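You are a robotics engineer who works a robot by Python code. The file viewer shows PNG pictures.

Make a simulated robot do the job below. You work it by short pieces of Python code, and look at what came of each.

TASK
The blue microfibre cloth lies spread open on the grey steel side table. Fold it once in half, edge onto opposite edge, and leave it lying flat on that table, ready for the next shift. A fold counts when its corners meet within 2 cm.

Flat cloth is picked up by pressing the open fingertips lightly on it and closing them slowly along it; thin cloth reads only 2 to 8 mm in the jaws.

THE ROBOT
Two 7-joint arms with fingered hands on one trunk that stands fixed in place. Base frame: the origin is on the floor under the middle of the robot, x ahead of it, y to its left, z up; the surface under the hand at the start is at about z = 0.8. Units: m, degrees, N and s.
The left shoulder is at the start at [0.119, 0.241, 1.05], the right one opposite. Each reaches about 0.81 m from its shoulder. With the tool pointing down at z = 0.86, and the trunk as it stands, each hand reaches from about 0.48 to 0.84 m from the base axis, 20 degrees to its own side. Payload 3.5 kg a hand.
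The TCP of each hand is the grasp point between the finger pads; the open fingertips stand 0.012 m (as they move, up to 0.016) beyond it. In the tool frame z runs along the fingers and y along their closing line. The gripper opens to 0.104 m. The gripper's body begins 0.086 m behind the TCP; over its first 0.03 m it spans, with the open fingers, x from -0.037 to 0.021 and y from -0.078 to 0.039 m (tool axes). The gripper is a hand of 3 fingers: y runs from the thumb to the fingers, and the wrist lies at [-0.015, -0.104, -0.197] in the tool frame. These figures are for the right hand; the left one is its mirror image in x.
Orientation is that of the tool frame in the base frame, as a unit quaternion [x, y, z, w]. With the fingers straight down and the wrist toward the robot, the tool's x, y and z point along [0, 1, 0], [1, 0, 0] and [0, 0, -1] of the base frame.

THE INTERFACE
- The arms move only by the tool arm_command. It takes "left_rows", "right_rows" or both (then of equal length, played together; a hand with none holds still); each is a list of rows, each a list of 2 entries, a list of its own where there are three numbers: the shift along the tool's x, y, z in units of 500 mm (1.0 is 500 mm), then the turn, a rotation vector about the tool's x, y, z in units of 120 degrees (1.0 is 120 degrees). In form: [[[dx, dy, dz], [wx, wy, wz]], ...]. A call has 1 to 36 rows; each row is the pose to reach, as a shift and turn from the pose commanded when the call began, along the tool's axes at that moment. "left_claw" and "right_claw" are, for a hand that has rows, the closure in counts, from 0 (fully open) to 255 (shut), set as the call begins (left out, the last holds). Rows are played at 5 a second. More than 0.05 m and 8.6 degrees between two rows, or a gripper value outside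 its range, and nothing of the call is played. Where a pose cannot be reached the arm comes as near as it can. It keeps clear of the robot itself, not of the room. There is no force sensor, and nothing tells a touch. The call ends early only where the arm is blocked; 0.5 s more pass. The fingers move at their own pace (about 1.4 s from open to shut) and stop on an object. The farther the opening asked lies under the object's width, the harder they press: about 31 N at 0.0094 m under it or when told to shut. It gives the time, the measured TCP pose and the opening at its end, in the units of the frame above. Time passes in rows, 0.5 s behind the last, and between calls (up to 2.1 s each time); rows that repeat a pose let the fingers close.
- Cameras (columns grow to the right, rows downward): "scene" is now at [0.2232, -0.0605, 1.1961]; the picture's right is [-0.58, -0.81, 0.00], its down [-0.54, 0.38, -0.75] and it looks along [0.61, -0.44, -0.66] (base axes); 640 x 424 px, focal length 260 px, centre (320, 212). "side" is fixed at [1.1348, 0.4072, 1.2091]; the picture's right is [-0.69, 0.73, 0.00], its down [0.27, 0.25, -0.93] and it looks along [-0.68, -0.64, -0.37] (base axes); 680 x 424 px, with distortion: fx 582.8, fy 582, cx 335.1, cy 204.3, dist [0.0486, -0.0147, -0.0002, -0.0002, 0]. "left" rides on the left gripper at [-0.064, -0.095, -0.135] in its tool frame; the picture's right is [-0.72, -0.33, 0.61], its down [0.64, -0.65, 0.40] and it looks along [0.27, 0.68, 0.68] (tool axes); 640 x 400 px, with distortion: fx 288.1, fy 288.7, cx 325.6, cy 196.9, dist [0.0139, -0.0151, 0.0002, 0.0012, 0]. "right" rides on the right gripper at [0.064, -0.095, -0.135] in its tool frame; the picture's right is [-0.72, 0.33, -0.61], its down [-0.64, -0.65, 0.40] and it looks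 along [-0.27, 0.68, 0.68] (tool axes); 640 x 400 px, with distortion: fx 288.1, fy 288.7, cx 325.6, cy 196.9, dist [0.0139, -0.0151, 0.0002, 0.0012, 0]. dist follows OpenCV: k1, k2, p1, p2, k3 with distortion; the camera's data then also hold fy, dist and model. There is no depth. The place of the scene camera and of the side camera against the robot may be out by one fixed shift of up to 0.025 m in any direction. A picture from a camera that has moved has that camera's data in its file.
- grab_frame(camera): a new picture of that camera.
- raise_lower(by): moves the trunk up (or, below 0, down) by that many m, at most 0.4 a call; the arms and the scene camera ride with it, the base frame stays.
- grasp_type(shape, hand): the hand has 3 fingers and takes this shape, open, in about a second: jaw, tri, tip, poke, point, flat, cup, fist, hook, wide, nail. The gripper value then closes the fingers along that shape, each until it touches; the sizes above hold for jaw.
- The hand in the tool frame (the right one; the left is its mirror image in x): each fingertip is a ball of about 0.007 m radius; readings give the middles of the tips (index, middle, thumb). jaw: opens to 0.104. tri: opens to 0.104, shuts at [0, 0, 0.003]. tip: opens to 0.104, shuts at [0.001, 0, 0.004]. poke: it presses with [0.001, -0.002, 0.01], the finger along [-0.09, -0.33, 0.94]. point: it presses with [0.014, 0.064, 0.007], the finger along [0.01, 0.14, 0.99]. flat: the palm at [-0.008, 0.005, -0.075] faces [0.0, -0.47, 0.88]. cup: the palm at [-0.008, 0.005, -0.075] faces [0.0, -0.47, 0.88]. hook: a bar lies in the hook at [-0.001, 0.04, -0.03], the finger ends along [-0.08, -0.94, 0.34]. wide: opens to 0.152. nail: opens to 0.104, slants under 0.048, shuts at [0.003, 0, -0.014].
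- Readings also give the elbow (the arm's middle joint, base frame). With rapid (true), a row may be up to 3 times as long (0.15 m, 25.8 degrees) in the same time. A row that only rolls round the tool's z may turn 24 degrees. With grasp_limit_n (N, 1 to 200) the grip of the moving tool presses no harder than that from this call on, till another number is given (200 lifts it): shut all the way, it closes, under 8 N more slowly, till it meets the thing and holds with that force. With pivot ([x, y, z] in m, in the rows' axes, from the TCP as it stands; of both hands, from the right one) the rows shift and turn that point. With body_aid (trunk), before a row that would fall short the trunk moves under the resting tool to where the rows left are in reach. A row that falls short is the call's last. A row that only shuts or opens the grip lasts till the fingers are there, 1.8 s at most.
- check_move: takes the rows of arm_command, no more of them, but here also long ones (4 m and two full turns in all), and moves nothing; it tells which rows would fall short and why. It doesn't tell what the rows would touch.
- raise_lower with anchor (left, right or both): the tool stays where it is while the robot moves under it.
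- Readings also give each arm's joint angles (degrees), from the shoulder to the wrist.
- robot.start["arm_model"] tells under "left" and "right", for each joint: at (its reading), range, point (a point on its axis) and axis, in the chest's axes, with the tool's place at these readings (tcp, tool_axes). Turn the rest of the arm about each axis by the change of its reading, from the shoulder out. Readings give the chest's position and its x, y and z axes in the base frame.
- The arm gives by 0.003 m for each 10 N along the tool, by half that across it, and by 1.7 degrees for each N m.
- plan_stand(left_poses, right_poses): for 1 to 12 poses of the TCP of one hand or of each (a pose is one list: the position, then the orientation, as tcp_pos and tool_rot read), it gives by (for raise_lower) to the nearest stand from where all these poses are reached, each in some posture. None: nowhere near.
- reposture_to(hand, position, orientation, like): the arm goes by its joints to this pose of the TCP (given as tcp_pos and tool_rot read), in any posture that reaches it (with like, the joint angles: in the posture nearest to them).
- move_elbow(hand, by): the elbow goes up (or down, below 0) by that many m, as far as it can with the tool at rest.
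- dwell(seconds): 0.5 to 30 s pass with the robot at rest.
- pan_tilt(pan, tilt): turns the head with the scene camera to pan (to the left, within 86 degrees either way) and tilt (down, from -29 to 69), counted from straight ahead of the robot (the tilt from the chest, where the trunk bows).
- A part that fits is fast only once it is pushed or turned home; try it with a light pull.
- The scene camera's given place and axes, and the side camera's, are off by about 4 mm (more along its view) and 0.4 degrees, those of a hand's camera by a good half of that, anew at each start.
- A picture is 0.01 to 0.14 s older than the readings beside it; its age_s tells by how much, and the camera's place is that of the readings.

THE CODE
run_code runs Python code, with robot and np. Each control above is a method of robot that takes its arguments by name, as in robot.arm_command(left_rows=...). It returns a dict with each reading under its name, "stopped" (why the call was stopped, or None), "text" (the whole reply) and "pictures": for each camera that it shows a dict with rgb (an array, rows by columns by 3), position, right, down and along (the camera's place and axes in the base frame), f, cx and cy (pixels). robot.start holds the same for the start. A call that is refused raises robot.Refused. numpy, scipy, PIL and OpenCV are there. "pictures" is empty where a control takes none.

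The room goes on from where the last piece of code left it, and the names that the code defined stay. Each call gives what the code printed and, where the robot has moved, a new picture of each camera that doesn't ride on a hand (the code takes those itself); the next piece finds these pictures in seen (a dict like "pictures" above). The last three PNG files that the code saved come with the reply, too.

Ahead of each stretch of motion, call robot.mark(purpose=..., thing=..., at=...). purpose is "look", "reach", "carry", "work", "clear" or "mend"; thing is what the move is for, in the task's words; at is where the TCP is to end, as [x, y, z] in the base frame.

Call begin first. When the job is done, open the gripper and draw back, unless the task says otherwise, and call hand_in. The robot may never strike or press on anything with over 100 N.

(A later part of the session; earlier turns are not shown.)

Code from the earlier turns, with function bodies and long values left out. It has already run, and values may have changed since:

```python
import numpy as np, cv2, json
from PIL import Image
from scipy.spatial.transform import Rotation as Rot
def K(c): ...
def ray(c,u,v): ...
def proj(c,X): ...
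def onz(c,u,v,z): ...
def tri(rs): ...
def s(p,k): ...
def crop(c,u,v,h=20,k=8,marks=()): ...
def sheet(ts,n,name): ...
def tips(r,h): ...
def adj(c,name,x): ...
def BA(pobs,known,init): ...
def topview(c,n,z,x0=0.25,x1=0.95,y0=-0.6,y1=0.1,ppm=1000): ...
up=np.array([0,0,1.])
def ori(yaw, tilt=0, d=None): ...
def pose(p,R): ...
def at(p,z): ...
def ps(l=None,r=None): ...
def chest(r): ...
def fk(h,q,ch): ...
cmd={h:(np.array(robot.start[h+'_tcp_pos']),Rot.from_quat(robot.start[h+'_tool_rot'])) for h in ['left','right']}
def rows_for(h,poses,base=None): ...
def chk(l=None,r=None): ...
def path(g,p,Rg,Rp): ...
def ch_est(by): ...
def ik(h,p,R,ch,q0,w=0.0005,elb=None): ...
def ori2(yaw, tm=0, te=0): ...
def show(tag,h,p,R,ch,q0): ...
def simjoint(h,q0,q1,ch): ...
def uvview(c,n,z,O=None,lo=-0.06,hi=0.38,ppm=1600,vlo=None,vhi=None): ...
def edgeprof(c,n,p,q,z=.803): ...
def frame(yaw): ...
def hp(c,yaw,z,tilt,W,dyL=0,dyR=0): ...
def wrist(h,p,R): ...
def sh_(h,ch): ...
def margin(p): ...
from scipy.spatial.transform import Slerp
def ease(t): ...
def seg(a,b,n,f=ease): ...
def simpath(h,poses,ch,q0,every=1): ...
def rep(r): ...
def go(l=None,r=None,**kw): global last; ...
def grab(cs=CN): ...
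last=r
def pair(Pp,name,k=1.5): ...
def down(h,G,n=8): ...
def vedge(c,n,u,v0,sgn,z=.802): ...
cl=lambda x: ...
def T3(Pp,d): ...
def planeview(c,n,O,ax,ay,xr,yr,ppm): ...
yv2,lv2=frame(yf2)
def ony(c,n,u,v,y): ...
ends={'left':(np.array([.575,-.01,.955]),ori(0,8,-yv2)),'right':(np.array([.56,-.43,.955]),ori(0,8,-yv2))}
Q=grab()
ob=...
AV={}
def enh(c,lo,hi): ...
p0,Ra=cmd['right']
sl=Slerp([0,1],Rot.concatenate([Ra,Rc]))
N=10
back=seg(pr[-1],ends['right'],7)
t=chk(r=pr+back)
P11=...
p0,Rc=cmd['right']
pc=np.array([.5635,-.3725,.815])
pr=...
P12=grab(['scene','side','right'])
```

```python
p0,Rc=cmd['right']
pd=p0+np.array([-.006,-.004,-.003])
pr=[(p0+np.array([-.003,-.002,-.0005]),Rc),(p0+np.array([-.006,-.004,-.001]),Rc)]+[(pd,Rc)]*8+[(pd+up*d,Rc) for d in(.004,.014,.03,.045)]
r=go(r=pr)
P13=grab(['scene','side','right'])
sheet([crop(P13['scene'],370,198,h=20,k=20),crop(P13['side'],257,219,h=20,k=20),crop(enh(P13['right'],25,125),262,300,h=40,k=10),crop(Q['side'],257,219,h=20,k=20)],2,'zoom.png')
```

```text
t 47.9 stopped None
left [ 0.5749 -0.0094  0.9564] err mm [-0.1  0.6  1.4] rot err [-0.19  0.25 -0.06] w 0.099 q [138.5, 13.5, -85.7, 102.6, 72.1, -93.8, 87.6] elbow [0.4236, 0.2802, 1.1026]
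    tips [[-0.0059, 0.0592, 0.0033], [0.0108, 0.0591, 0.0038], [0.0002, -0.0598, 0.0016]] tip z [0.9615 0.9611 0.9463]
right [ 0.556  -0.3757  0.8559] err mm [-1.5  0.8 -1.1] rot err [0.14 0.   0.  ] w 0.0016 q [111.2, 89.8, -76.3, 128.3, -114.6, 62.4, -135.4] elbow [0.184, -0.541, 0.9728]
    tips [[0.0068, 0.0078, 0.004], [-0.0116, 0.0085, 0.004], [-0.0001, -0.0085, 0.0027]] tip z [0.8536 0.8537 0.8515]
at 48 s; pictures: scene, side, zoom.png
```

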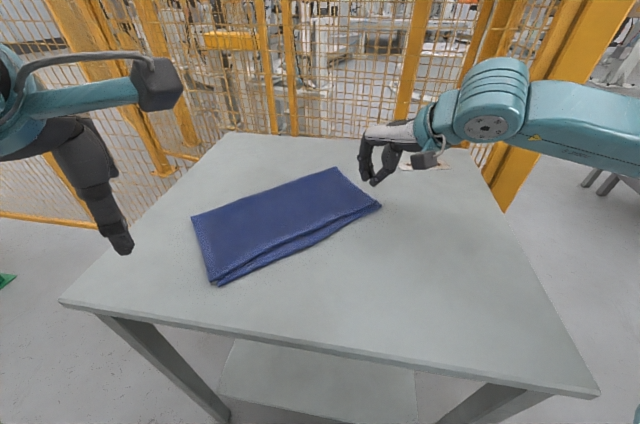

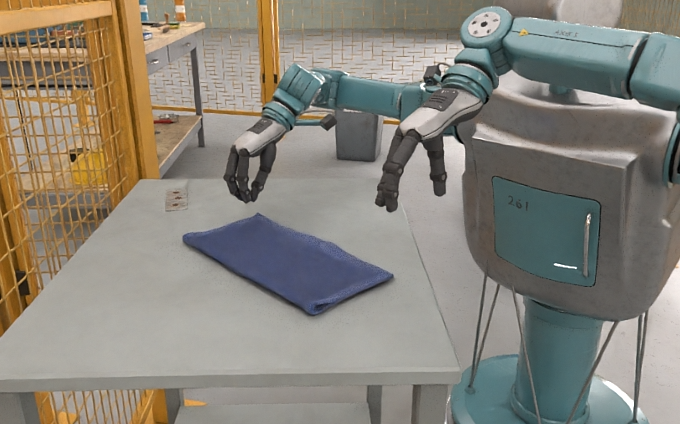

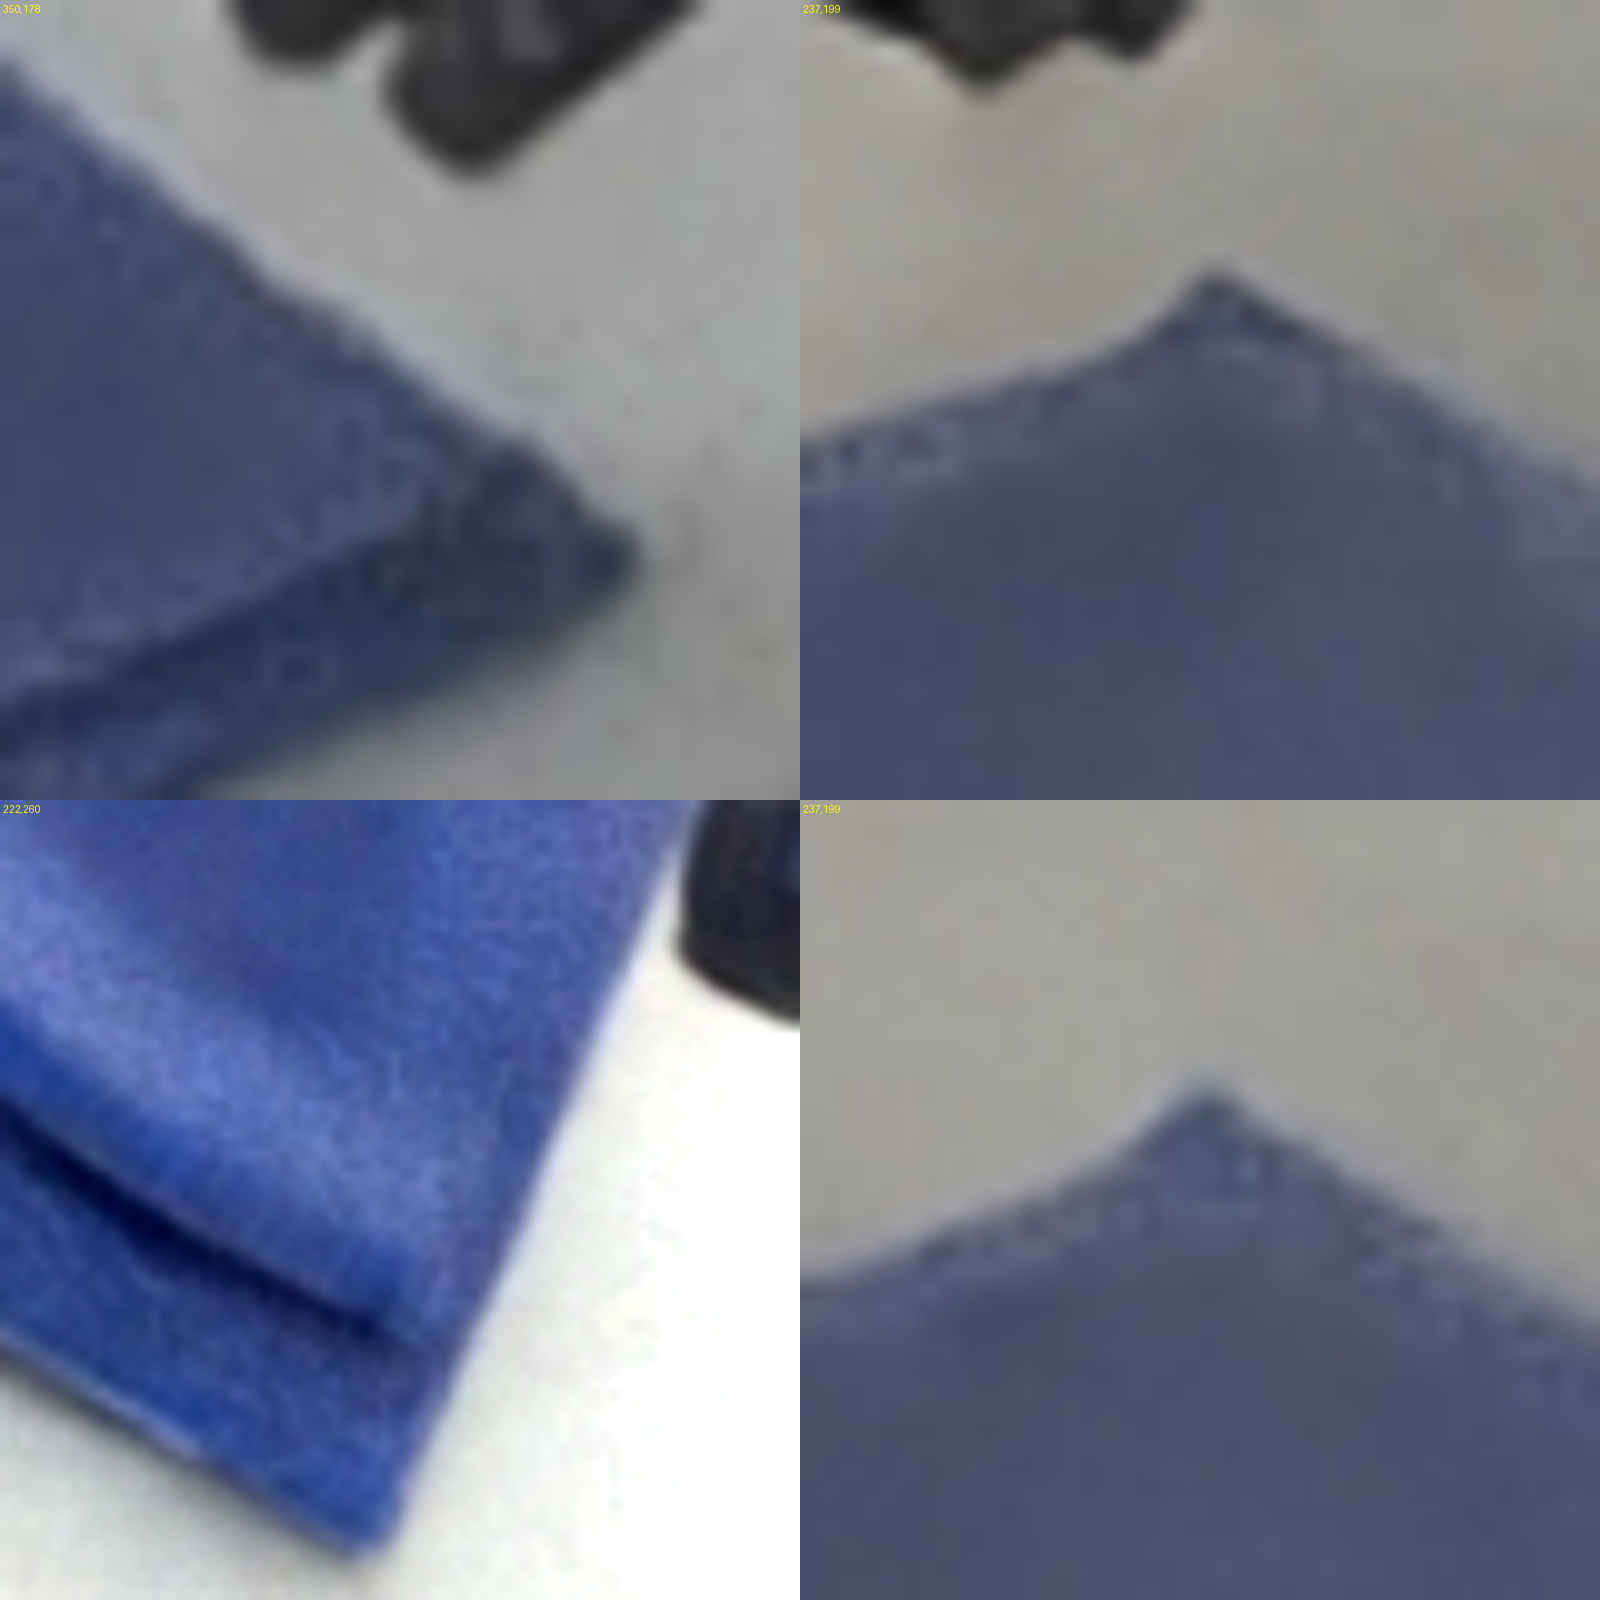

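```python
ob['B']={'right':(266,315),'scene':(375.7,199.7),'side':(257.3,212)}; ob['C']={'right':(259,335.3),'scene':(381.5,205.7)}
for cams in (['right','side'],['scene','side'],['right','scene'],['right','scene','side']):
    b=T3(P13,{n:ob['B'][n] for n in cams}); c_=T3(P13,ob['C']); d=b[0]-c_[0]
    print(b[0],np.round(b[1],4),c_[0],np.round(c_[1],4),d,np.linalg.norm(d[:2]),np.linalg.norm(d))
Q2=grab(['left','scene','side'])
sheet([crop(Q2['left'],524,308,h=25,k=12),crop(Q2['scene'],213,280,h=15,k=20),crop(Q2['side'],388,277,h=15,k=20)],3,'zoom.png')
sheet([topview(x[c],c,.806,x0=.5,x1=.72,y0=-.42,y1=-0.03,ppm=2200) for x,c in((Q,'scene'),(P13,'scene'),(P13,'right'),(Q2,'left'))],2,'top.png')
```

```text
[ 0.5344 -0.3828  0.8137] [0.0001 0.0001] [ 0.5299 -0.3899  0.7988] [0.0004 0.0004] [0.0044 0.0071 0.0149] 0.008370419732406596 0.017072138086110446
[ 0.5376 -0.3782  0.8155] [0.0007 0.0007] [ 0.5299 -0.3899  0.7988] [0.0004 0.0004] [0.0077 0.0117 0.0167] 0.014048311938850278 0.02180159912071174
[ 0.5408 -0.3852  0.8073] [0.0024 0.0024] [ 0.5299 -0.3899  0.7988] [0.0004 0.0004] [0.0109 0.0047 0.0086] 0.011883477344408422 0.014639715441026145
[ 0.5362 -0.3808  0.8141] [0.0027 0.003  0.0007] [ 0.5299 -0.3899  0.7988] [0.0004 0.0004] [0.0062 0.0091 0.0153] 0.011026410305874354 0.018897511982430025
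at 48 s; pictures: zoom.png, top.png
```

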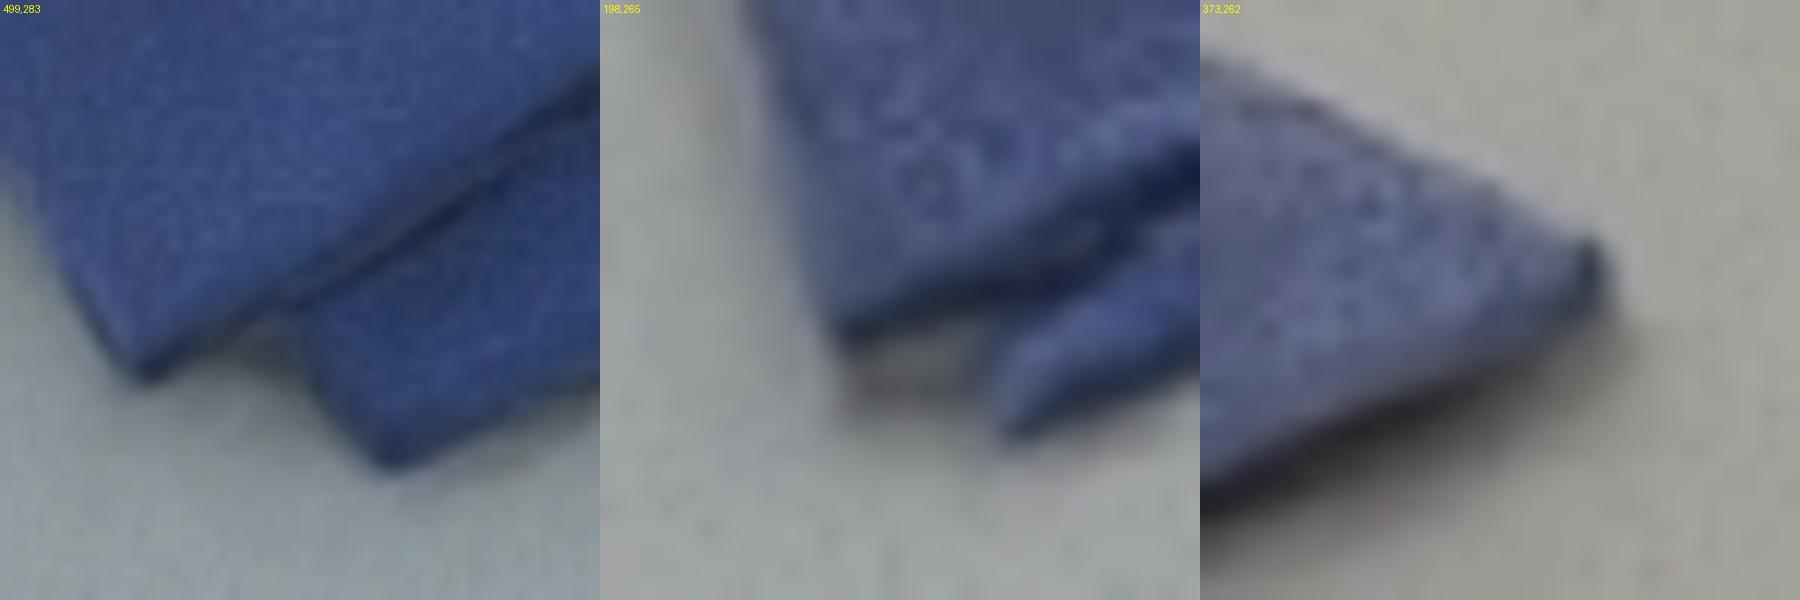

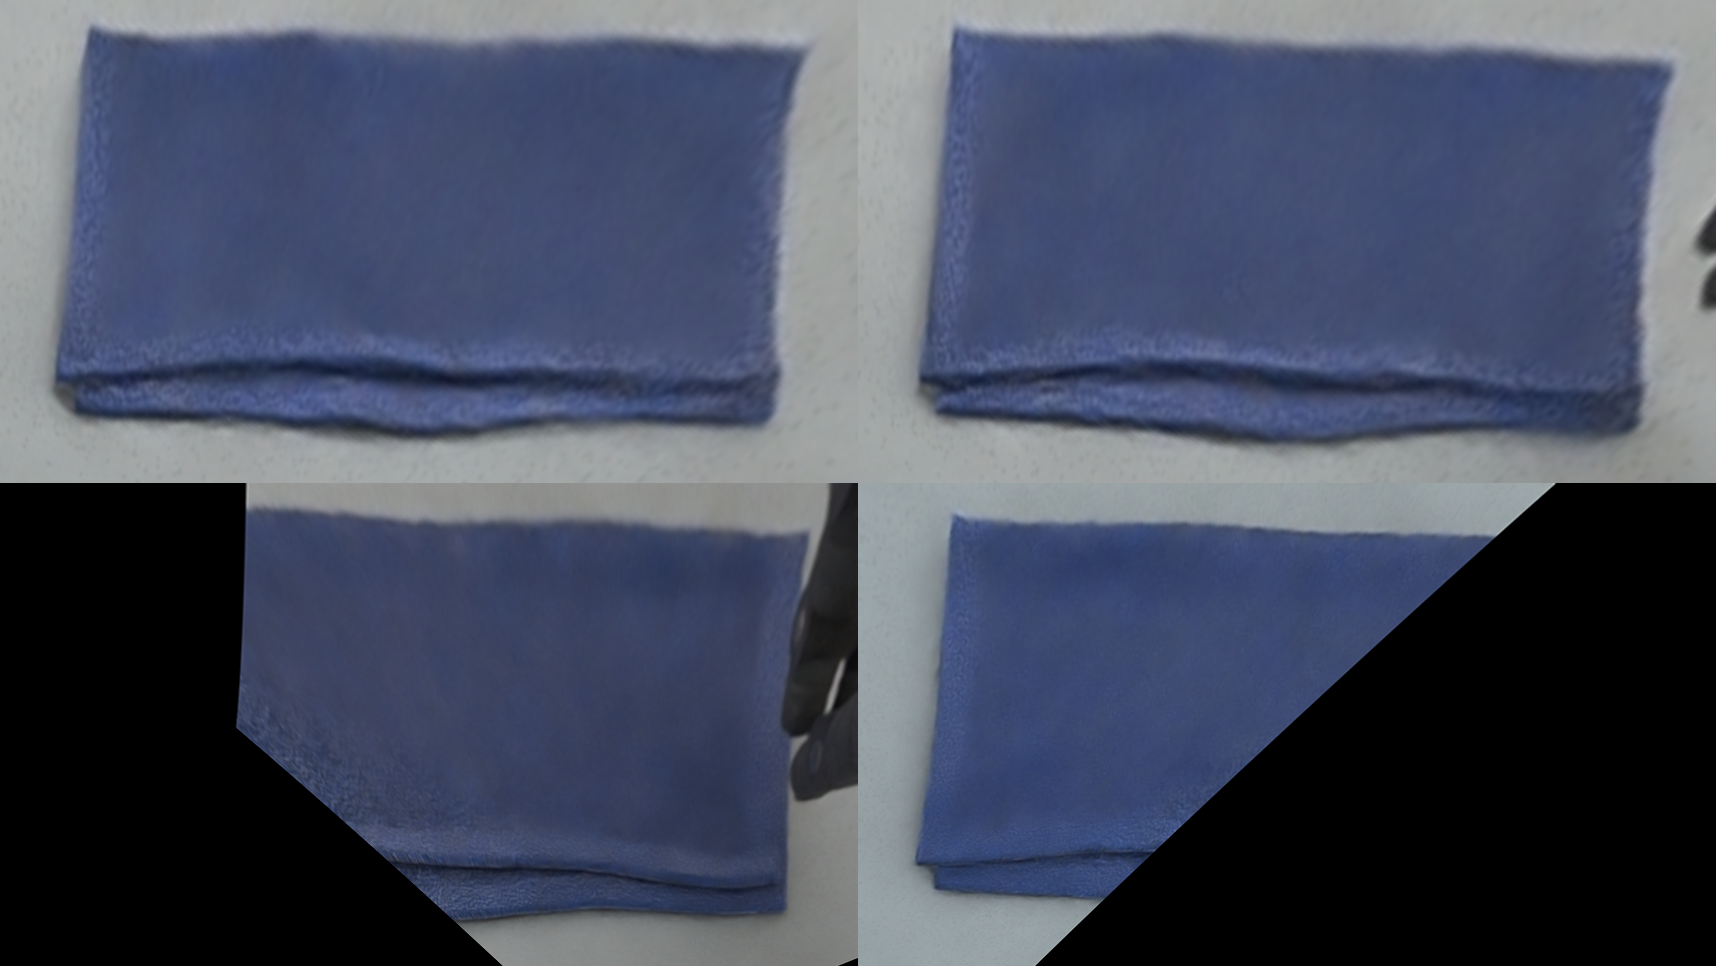

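```python
back=seg(cmd['right'],ends['right'],7)
robot.mark(purpose='clear',thing='blue microfibre cloth',at=[float(v) for v in ends['right'][0]])
r=go(r=back,right_claw=0)
AV2={}
for c in ['scene','right','side','left']:
    fr=[robot.grab_frame(camera=c)['pictures'][c] for _ in range(3)]
    AV2[c]=dict(fr[0]); AV2[c]['rgb']=np.mean([f['rgb'].astype(float) for f in fr],0).astype(np.uint8)
sheet([crop(enh(AV['right'],25,115),137,305,h=30,k=10),crop(enh(AV['scene'],30,170),372,201,h=15,k=20),crop(AV['side'],257,219,h=15,k=20),
crop(enh(AV2['right'],25,115),137,305,h=30,k=10),crop(enh(AV2['scene'],30,170),372,201,h=15,k=20),crop(AV2['side'],257,219,h=15,k=20)],3,'zoom.png')
```

```text
t 49.5 stopped None
left [ 0.5749 -0.0093  0.9562] err mm [-0.1  0.7  1.2] rot err [-0.19  0.25 -0.06] w 0.099 q [138.5, 13.5, -85.7, 102.6, 72.1, -93.8, 87.6] elbow [0.4236, 0.2802, 1.1026]
    tips [[-0.0059, 0.0592, 0.0033], [0.0108, 0.0591, 0.0038], [0.0002, -0.0598, 0.0016]] tip z [0.9613 0.9609 0.9461]
right [ 0.5591 -0.4305  0.9529] err mm [-0.9 -0.5 -2.1] rot err [-0.11  0.5  -0.13] w 0.098 q [119.6, 84.5, -64.6, 110.1, -97.1, 79.5, -154.4] elbow [0.2092, -0.5381, 0.9877]
    tips [[0.0058, 0.0561, 0.0043], [-0.0111, 0.0584, 0.0041], [0.0001, -0.06, 0.0014]] tip z [0.9566 0.957  0.943 ]
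at 50 s; pictures: scene, side, zoom.png
```

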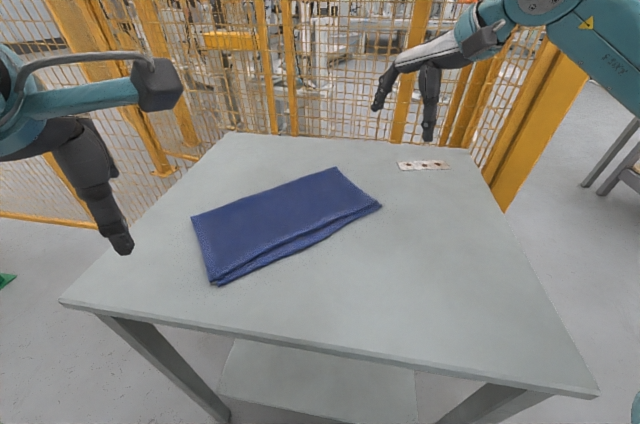

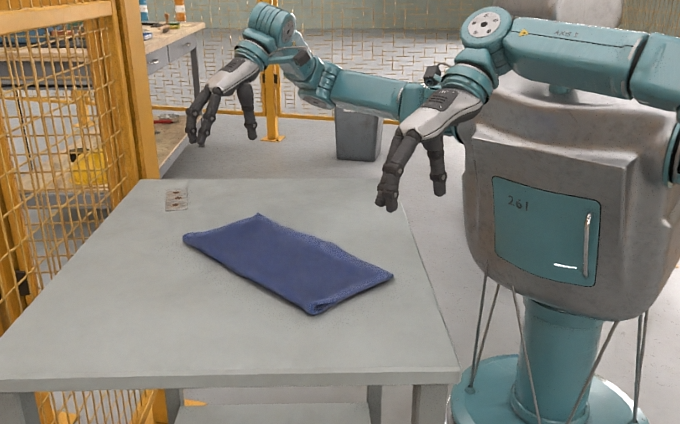

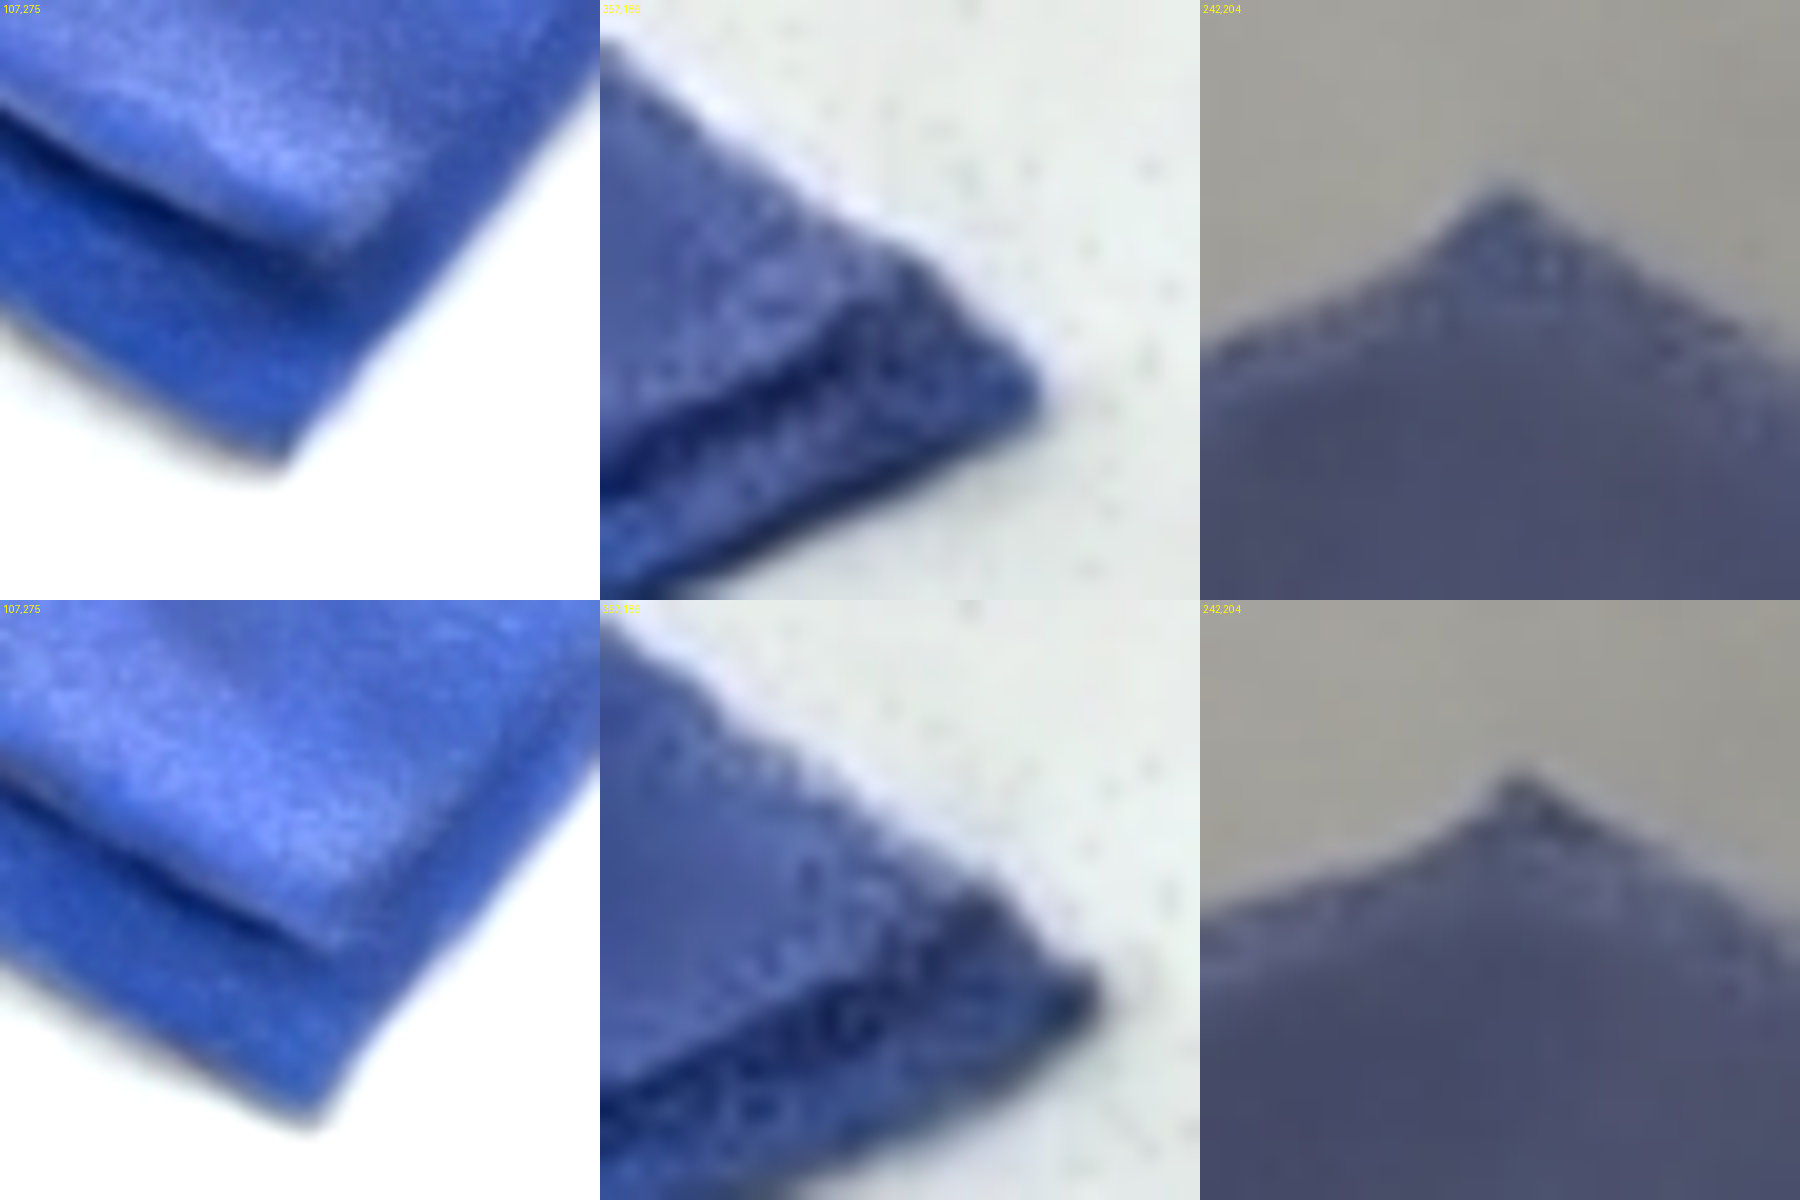

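```python
ob={'B':{'right':(141,309.5),'scene':(376,199.9),'side':(257.5,212.6)},'C':{'right':(138,326.8),'scene':(381.4,205.5)},
'A':{'left':(510.3,314.3),'scene':(209.7,281.5),'side':(392.6,275.3)},'D':{'left':(531,321.8),'scene':(218,286.3)}}
F={k:T3(AV2,o) for k,o in ob.items()}
for k in F: print(k,F[k][0],np.round(F[k][1],4),'edge margin',round(margin(F[k][0]),3))
for a,b in ['AD','BC']:
    d=F[a][0]-F[b][0]; print(a,b,d,'plane',round(np.linalg.norm(d[:2]),4),'3D',round(np.linalg.norm(d),4))
sheet([crop(AV2['side'],288,262,h=115,k=4),crop(AV2['scene'],288,225,h=115,k=4)],2,'zoom.png')
```

```text
B [ 0.536  -0.3811  0.8132] [0.0024 0.0026 0.0006] edge margin 0.237
C [ 0.5287 -0.3893  0.8001] [0.0014 0.0014] edge margin 0.226
A [ 0.5461 -0.0576  0.8083] [0.0008 0.0008 0.0001] edge margin 0.057
D [ 0.537  -0.0651  0.8011] [0.0003 0.0003] edge margin 0.056
A D [0.009  0.0075 0.0072] plane 0.0117 3D 0.0138
B C [0.0074 0.0082 0.0131] plane 0.0111 3D 0.0171
at 50 s; pictures: zoom.png
```

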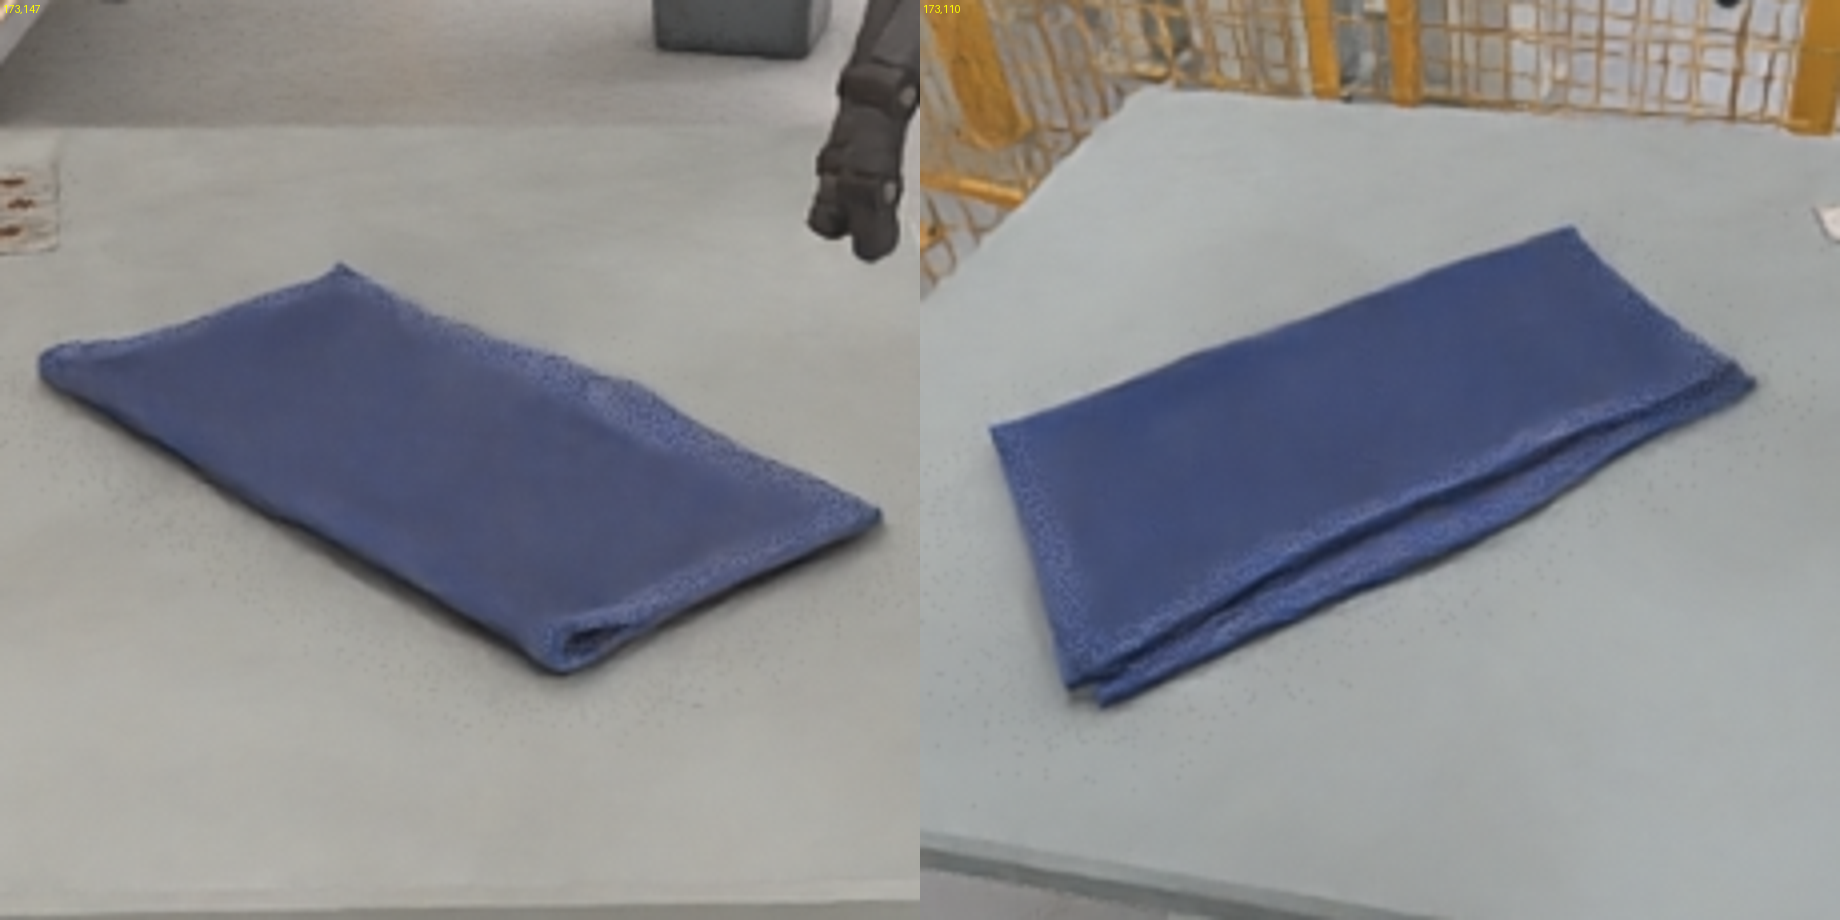

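Request:
hand_in()

```text
Handed in.
```

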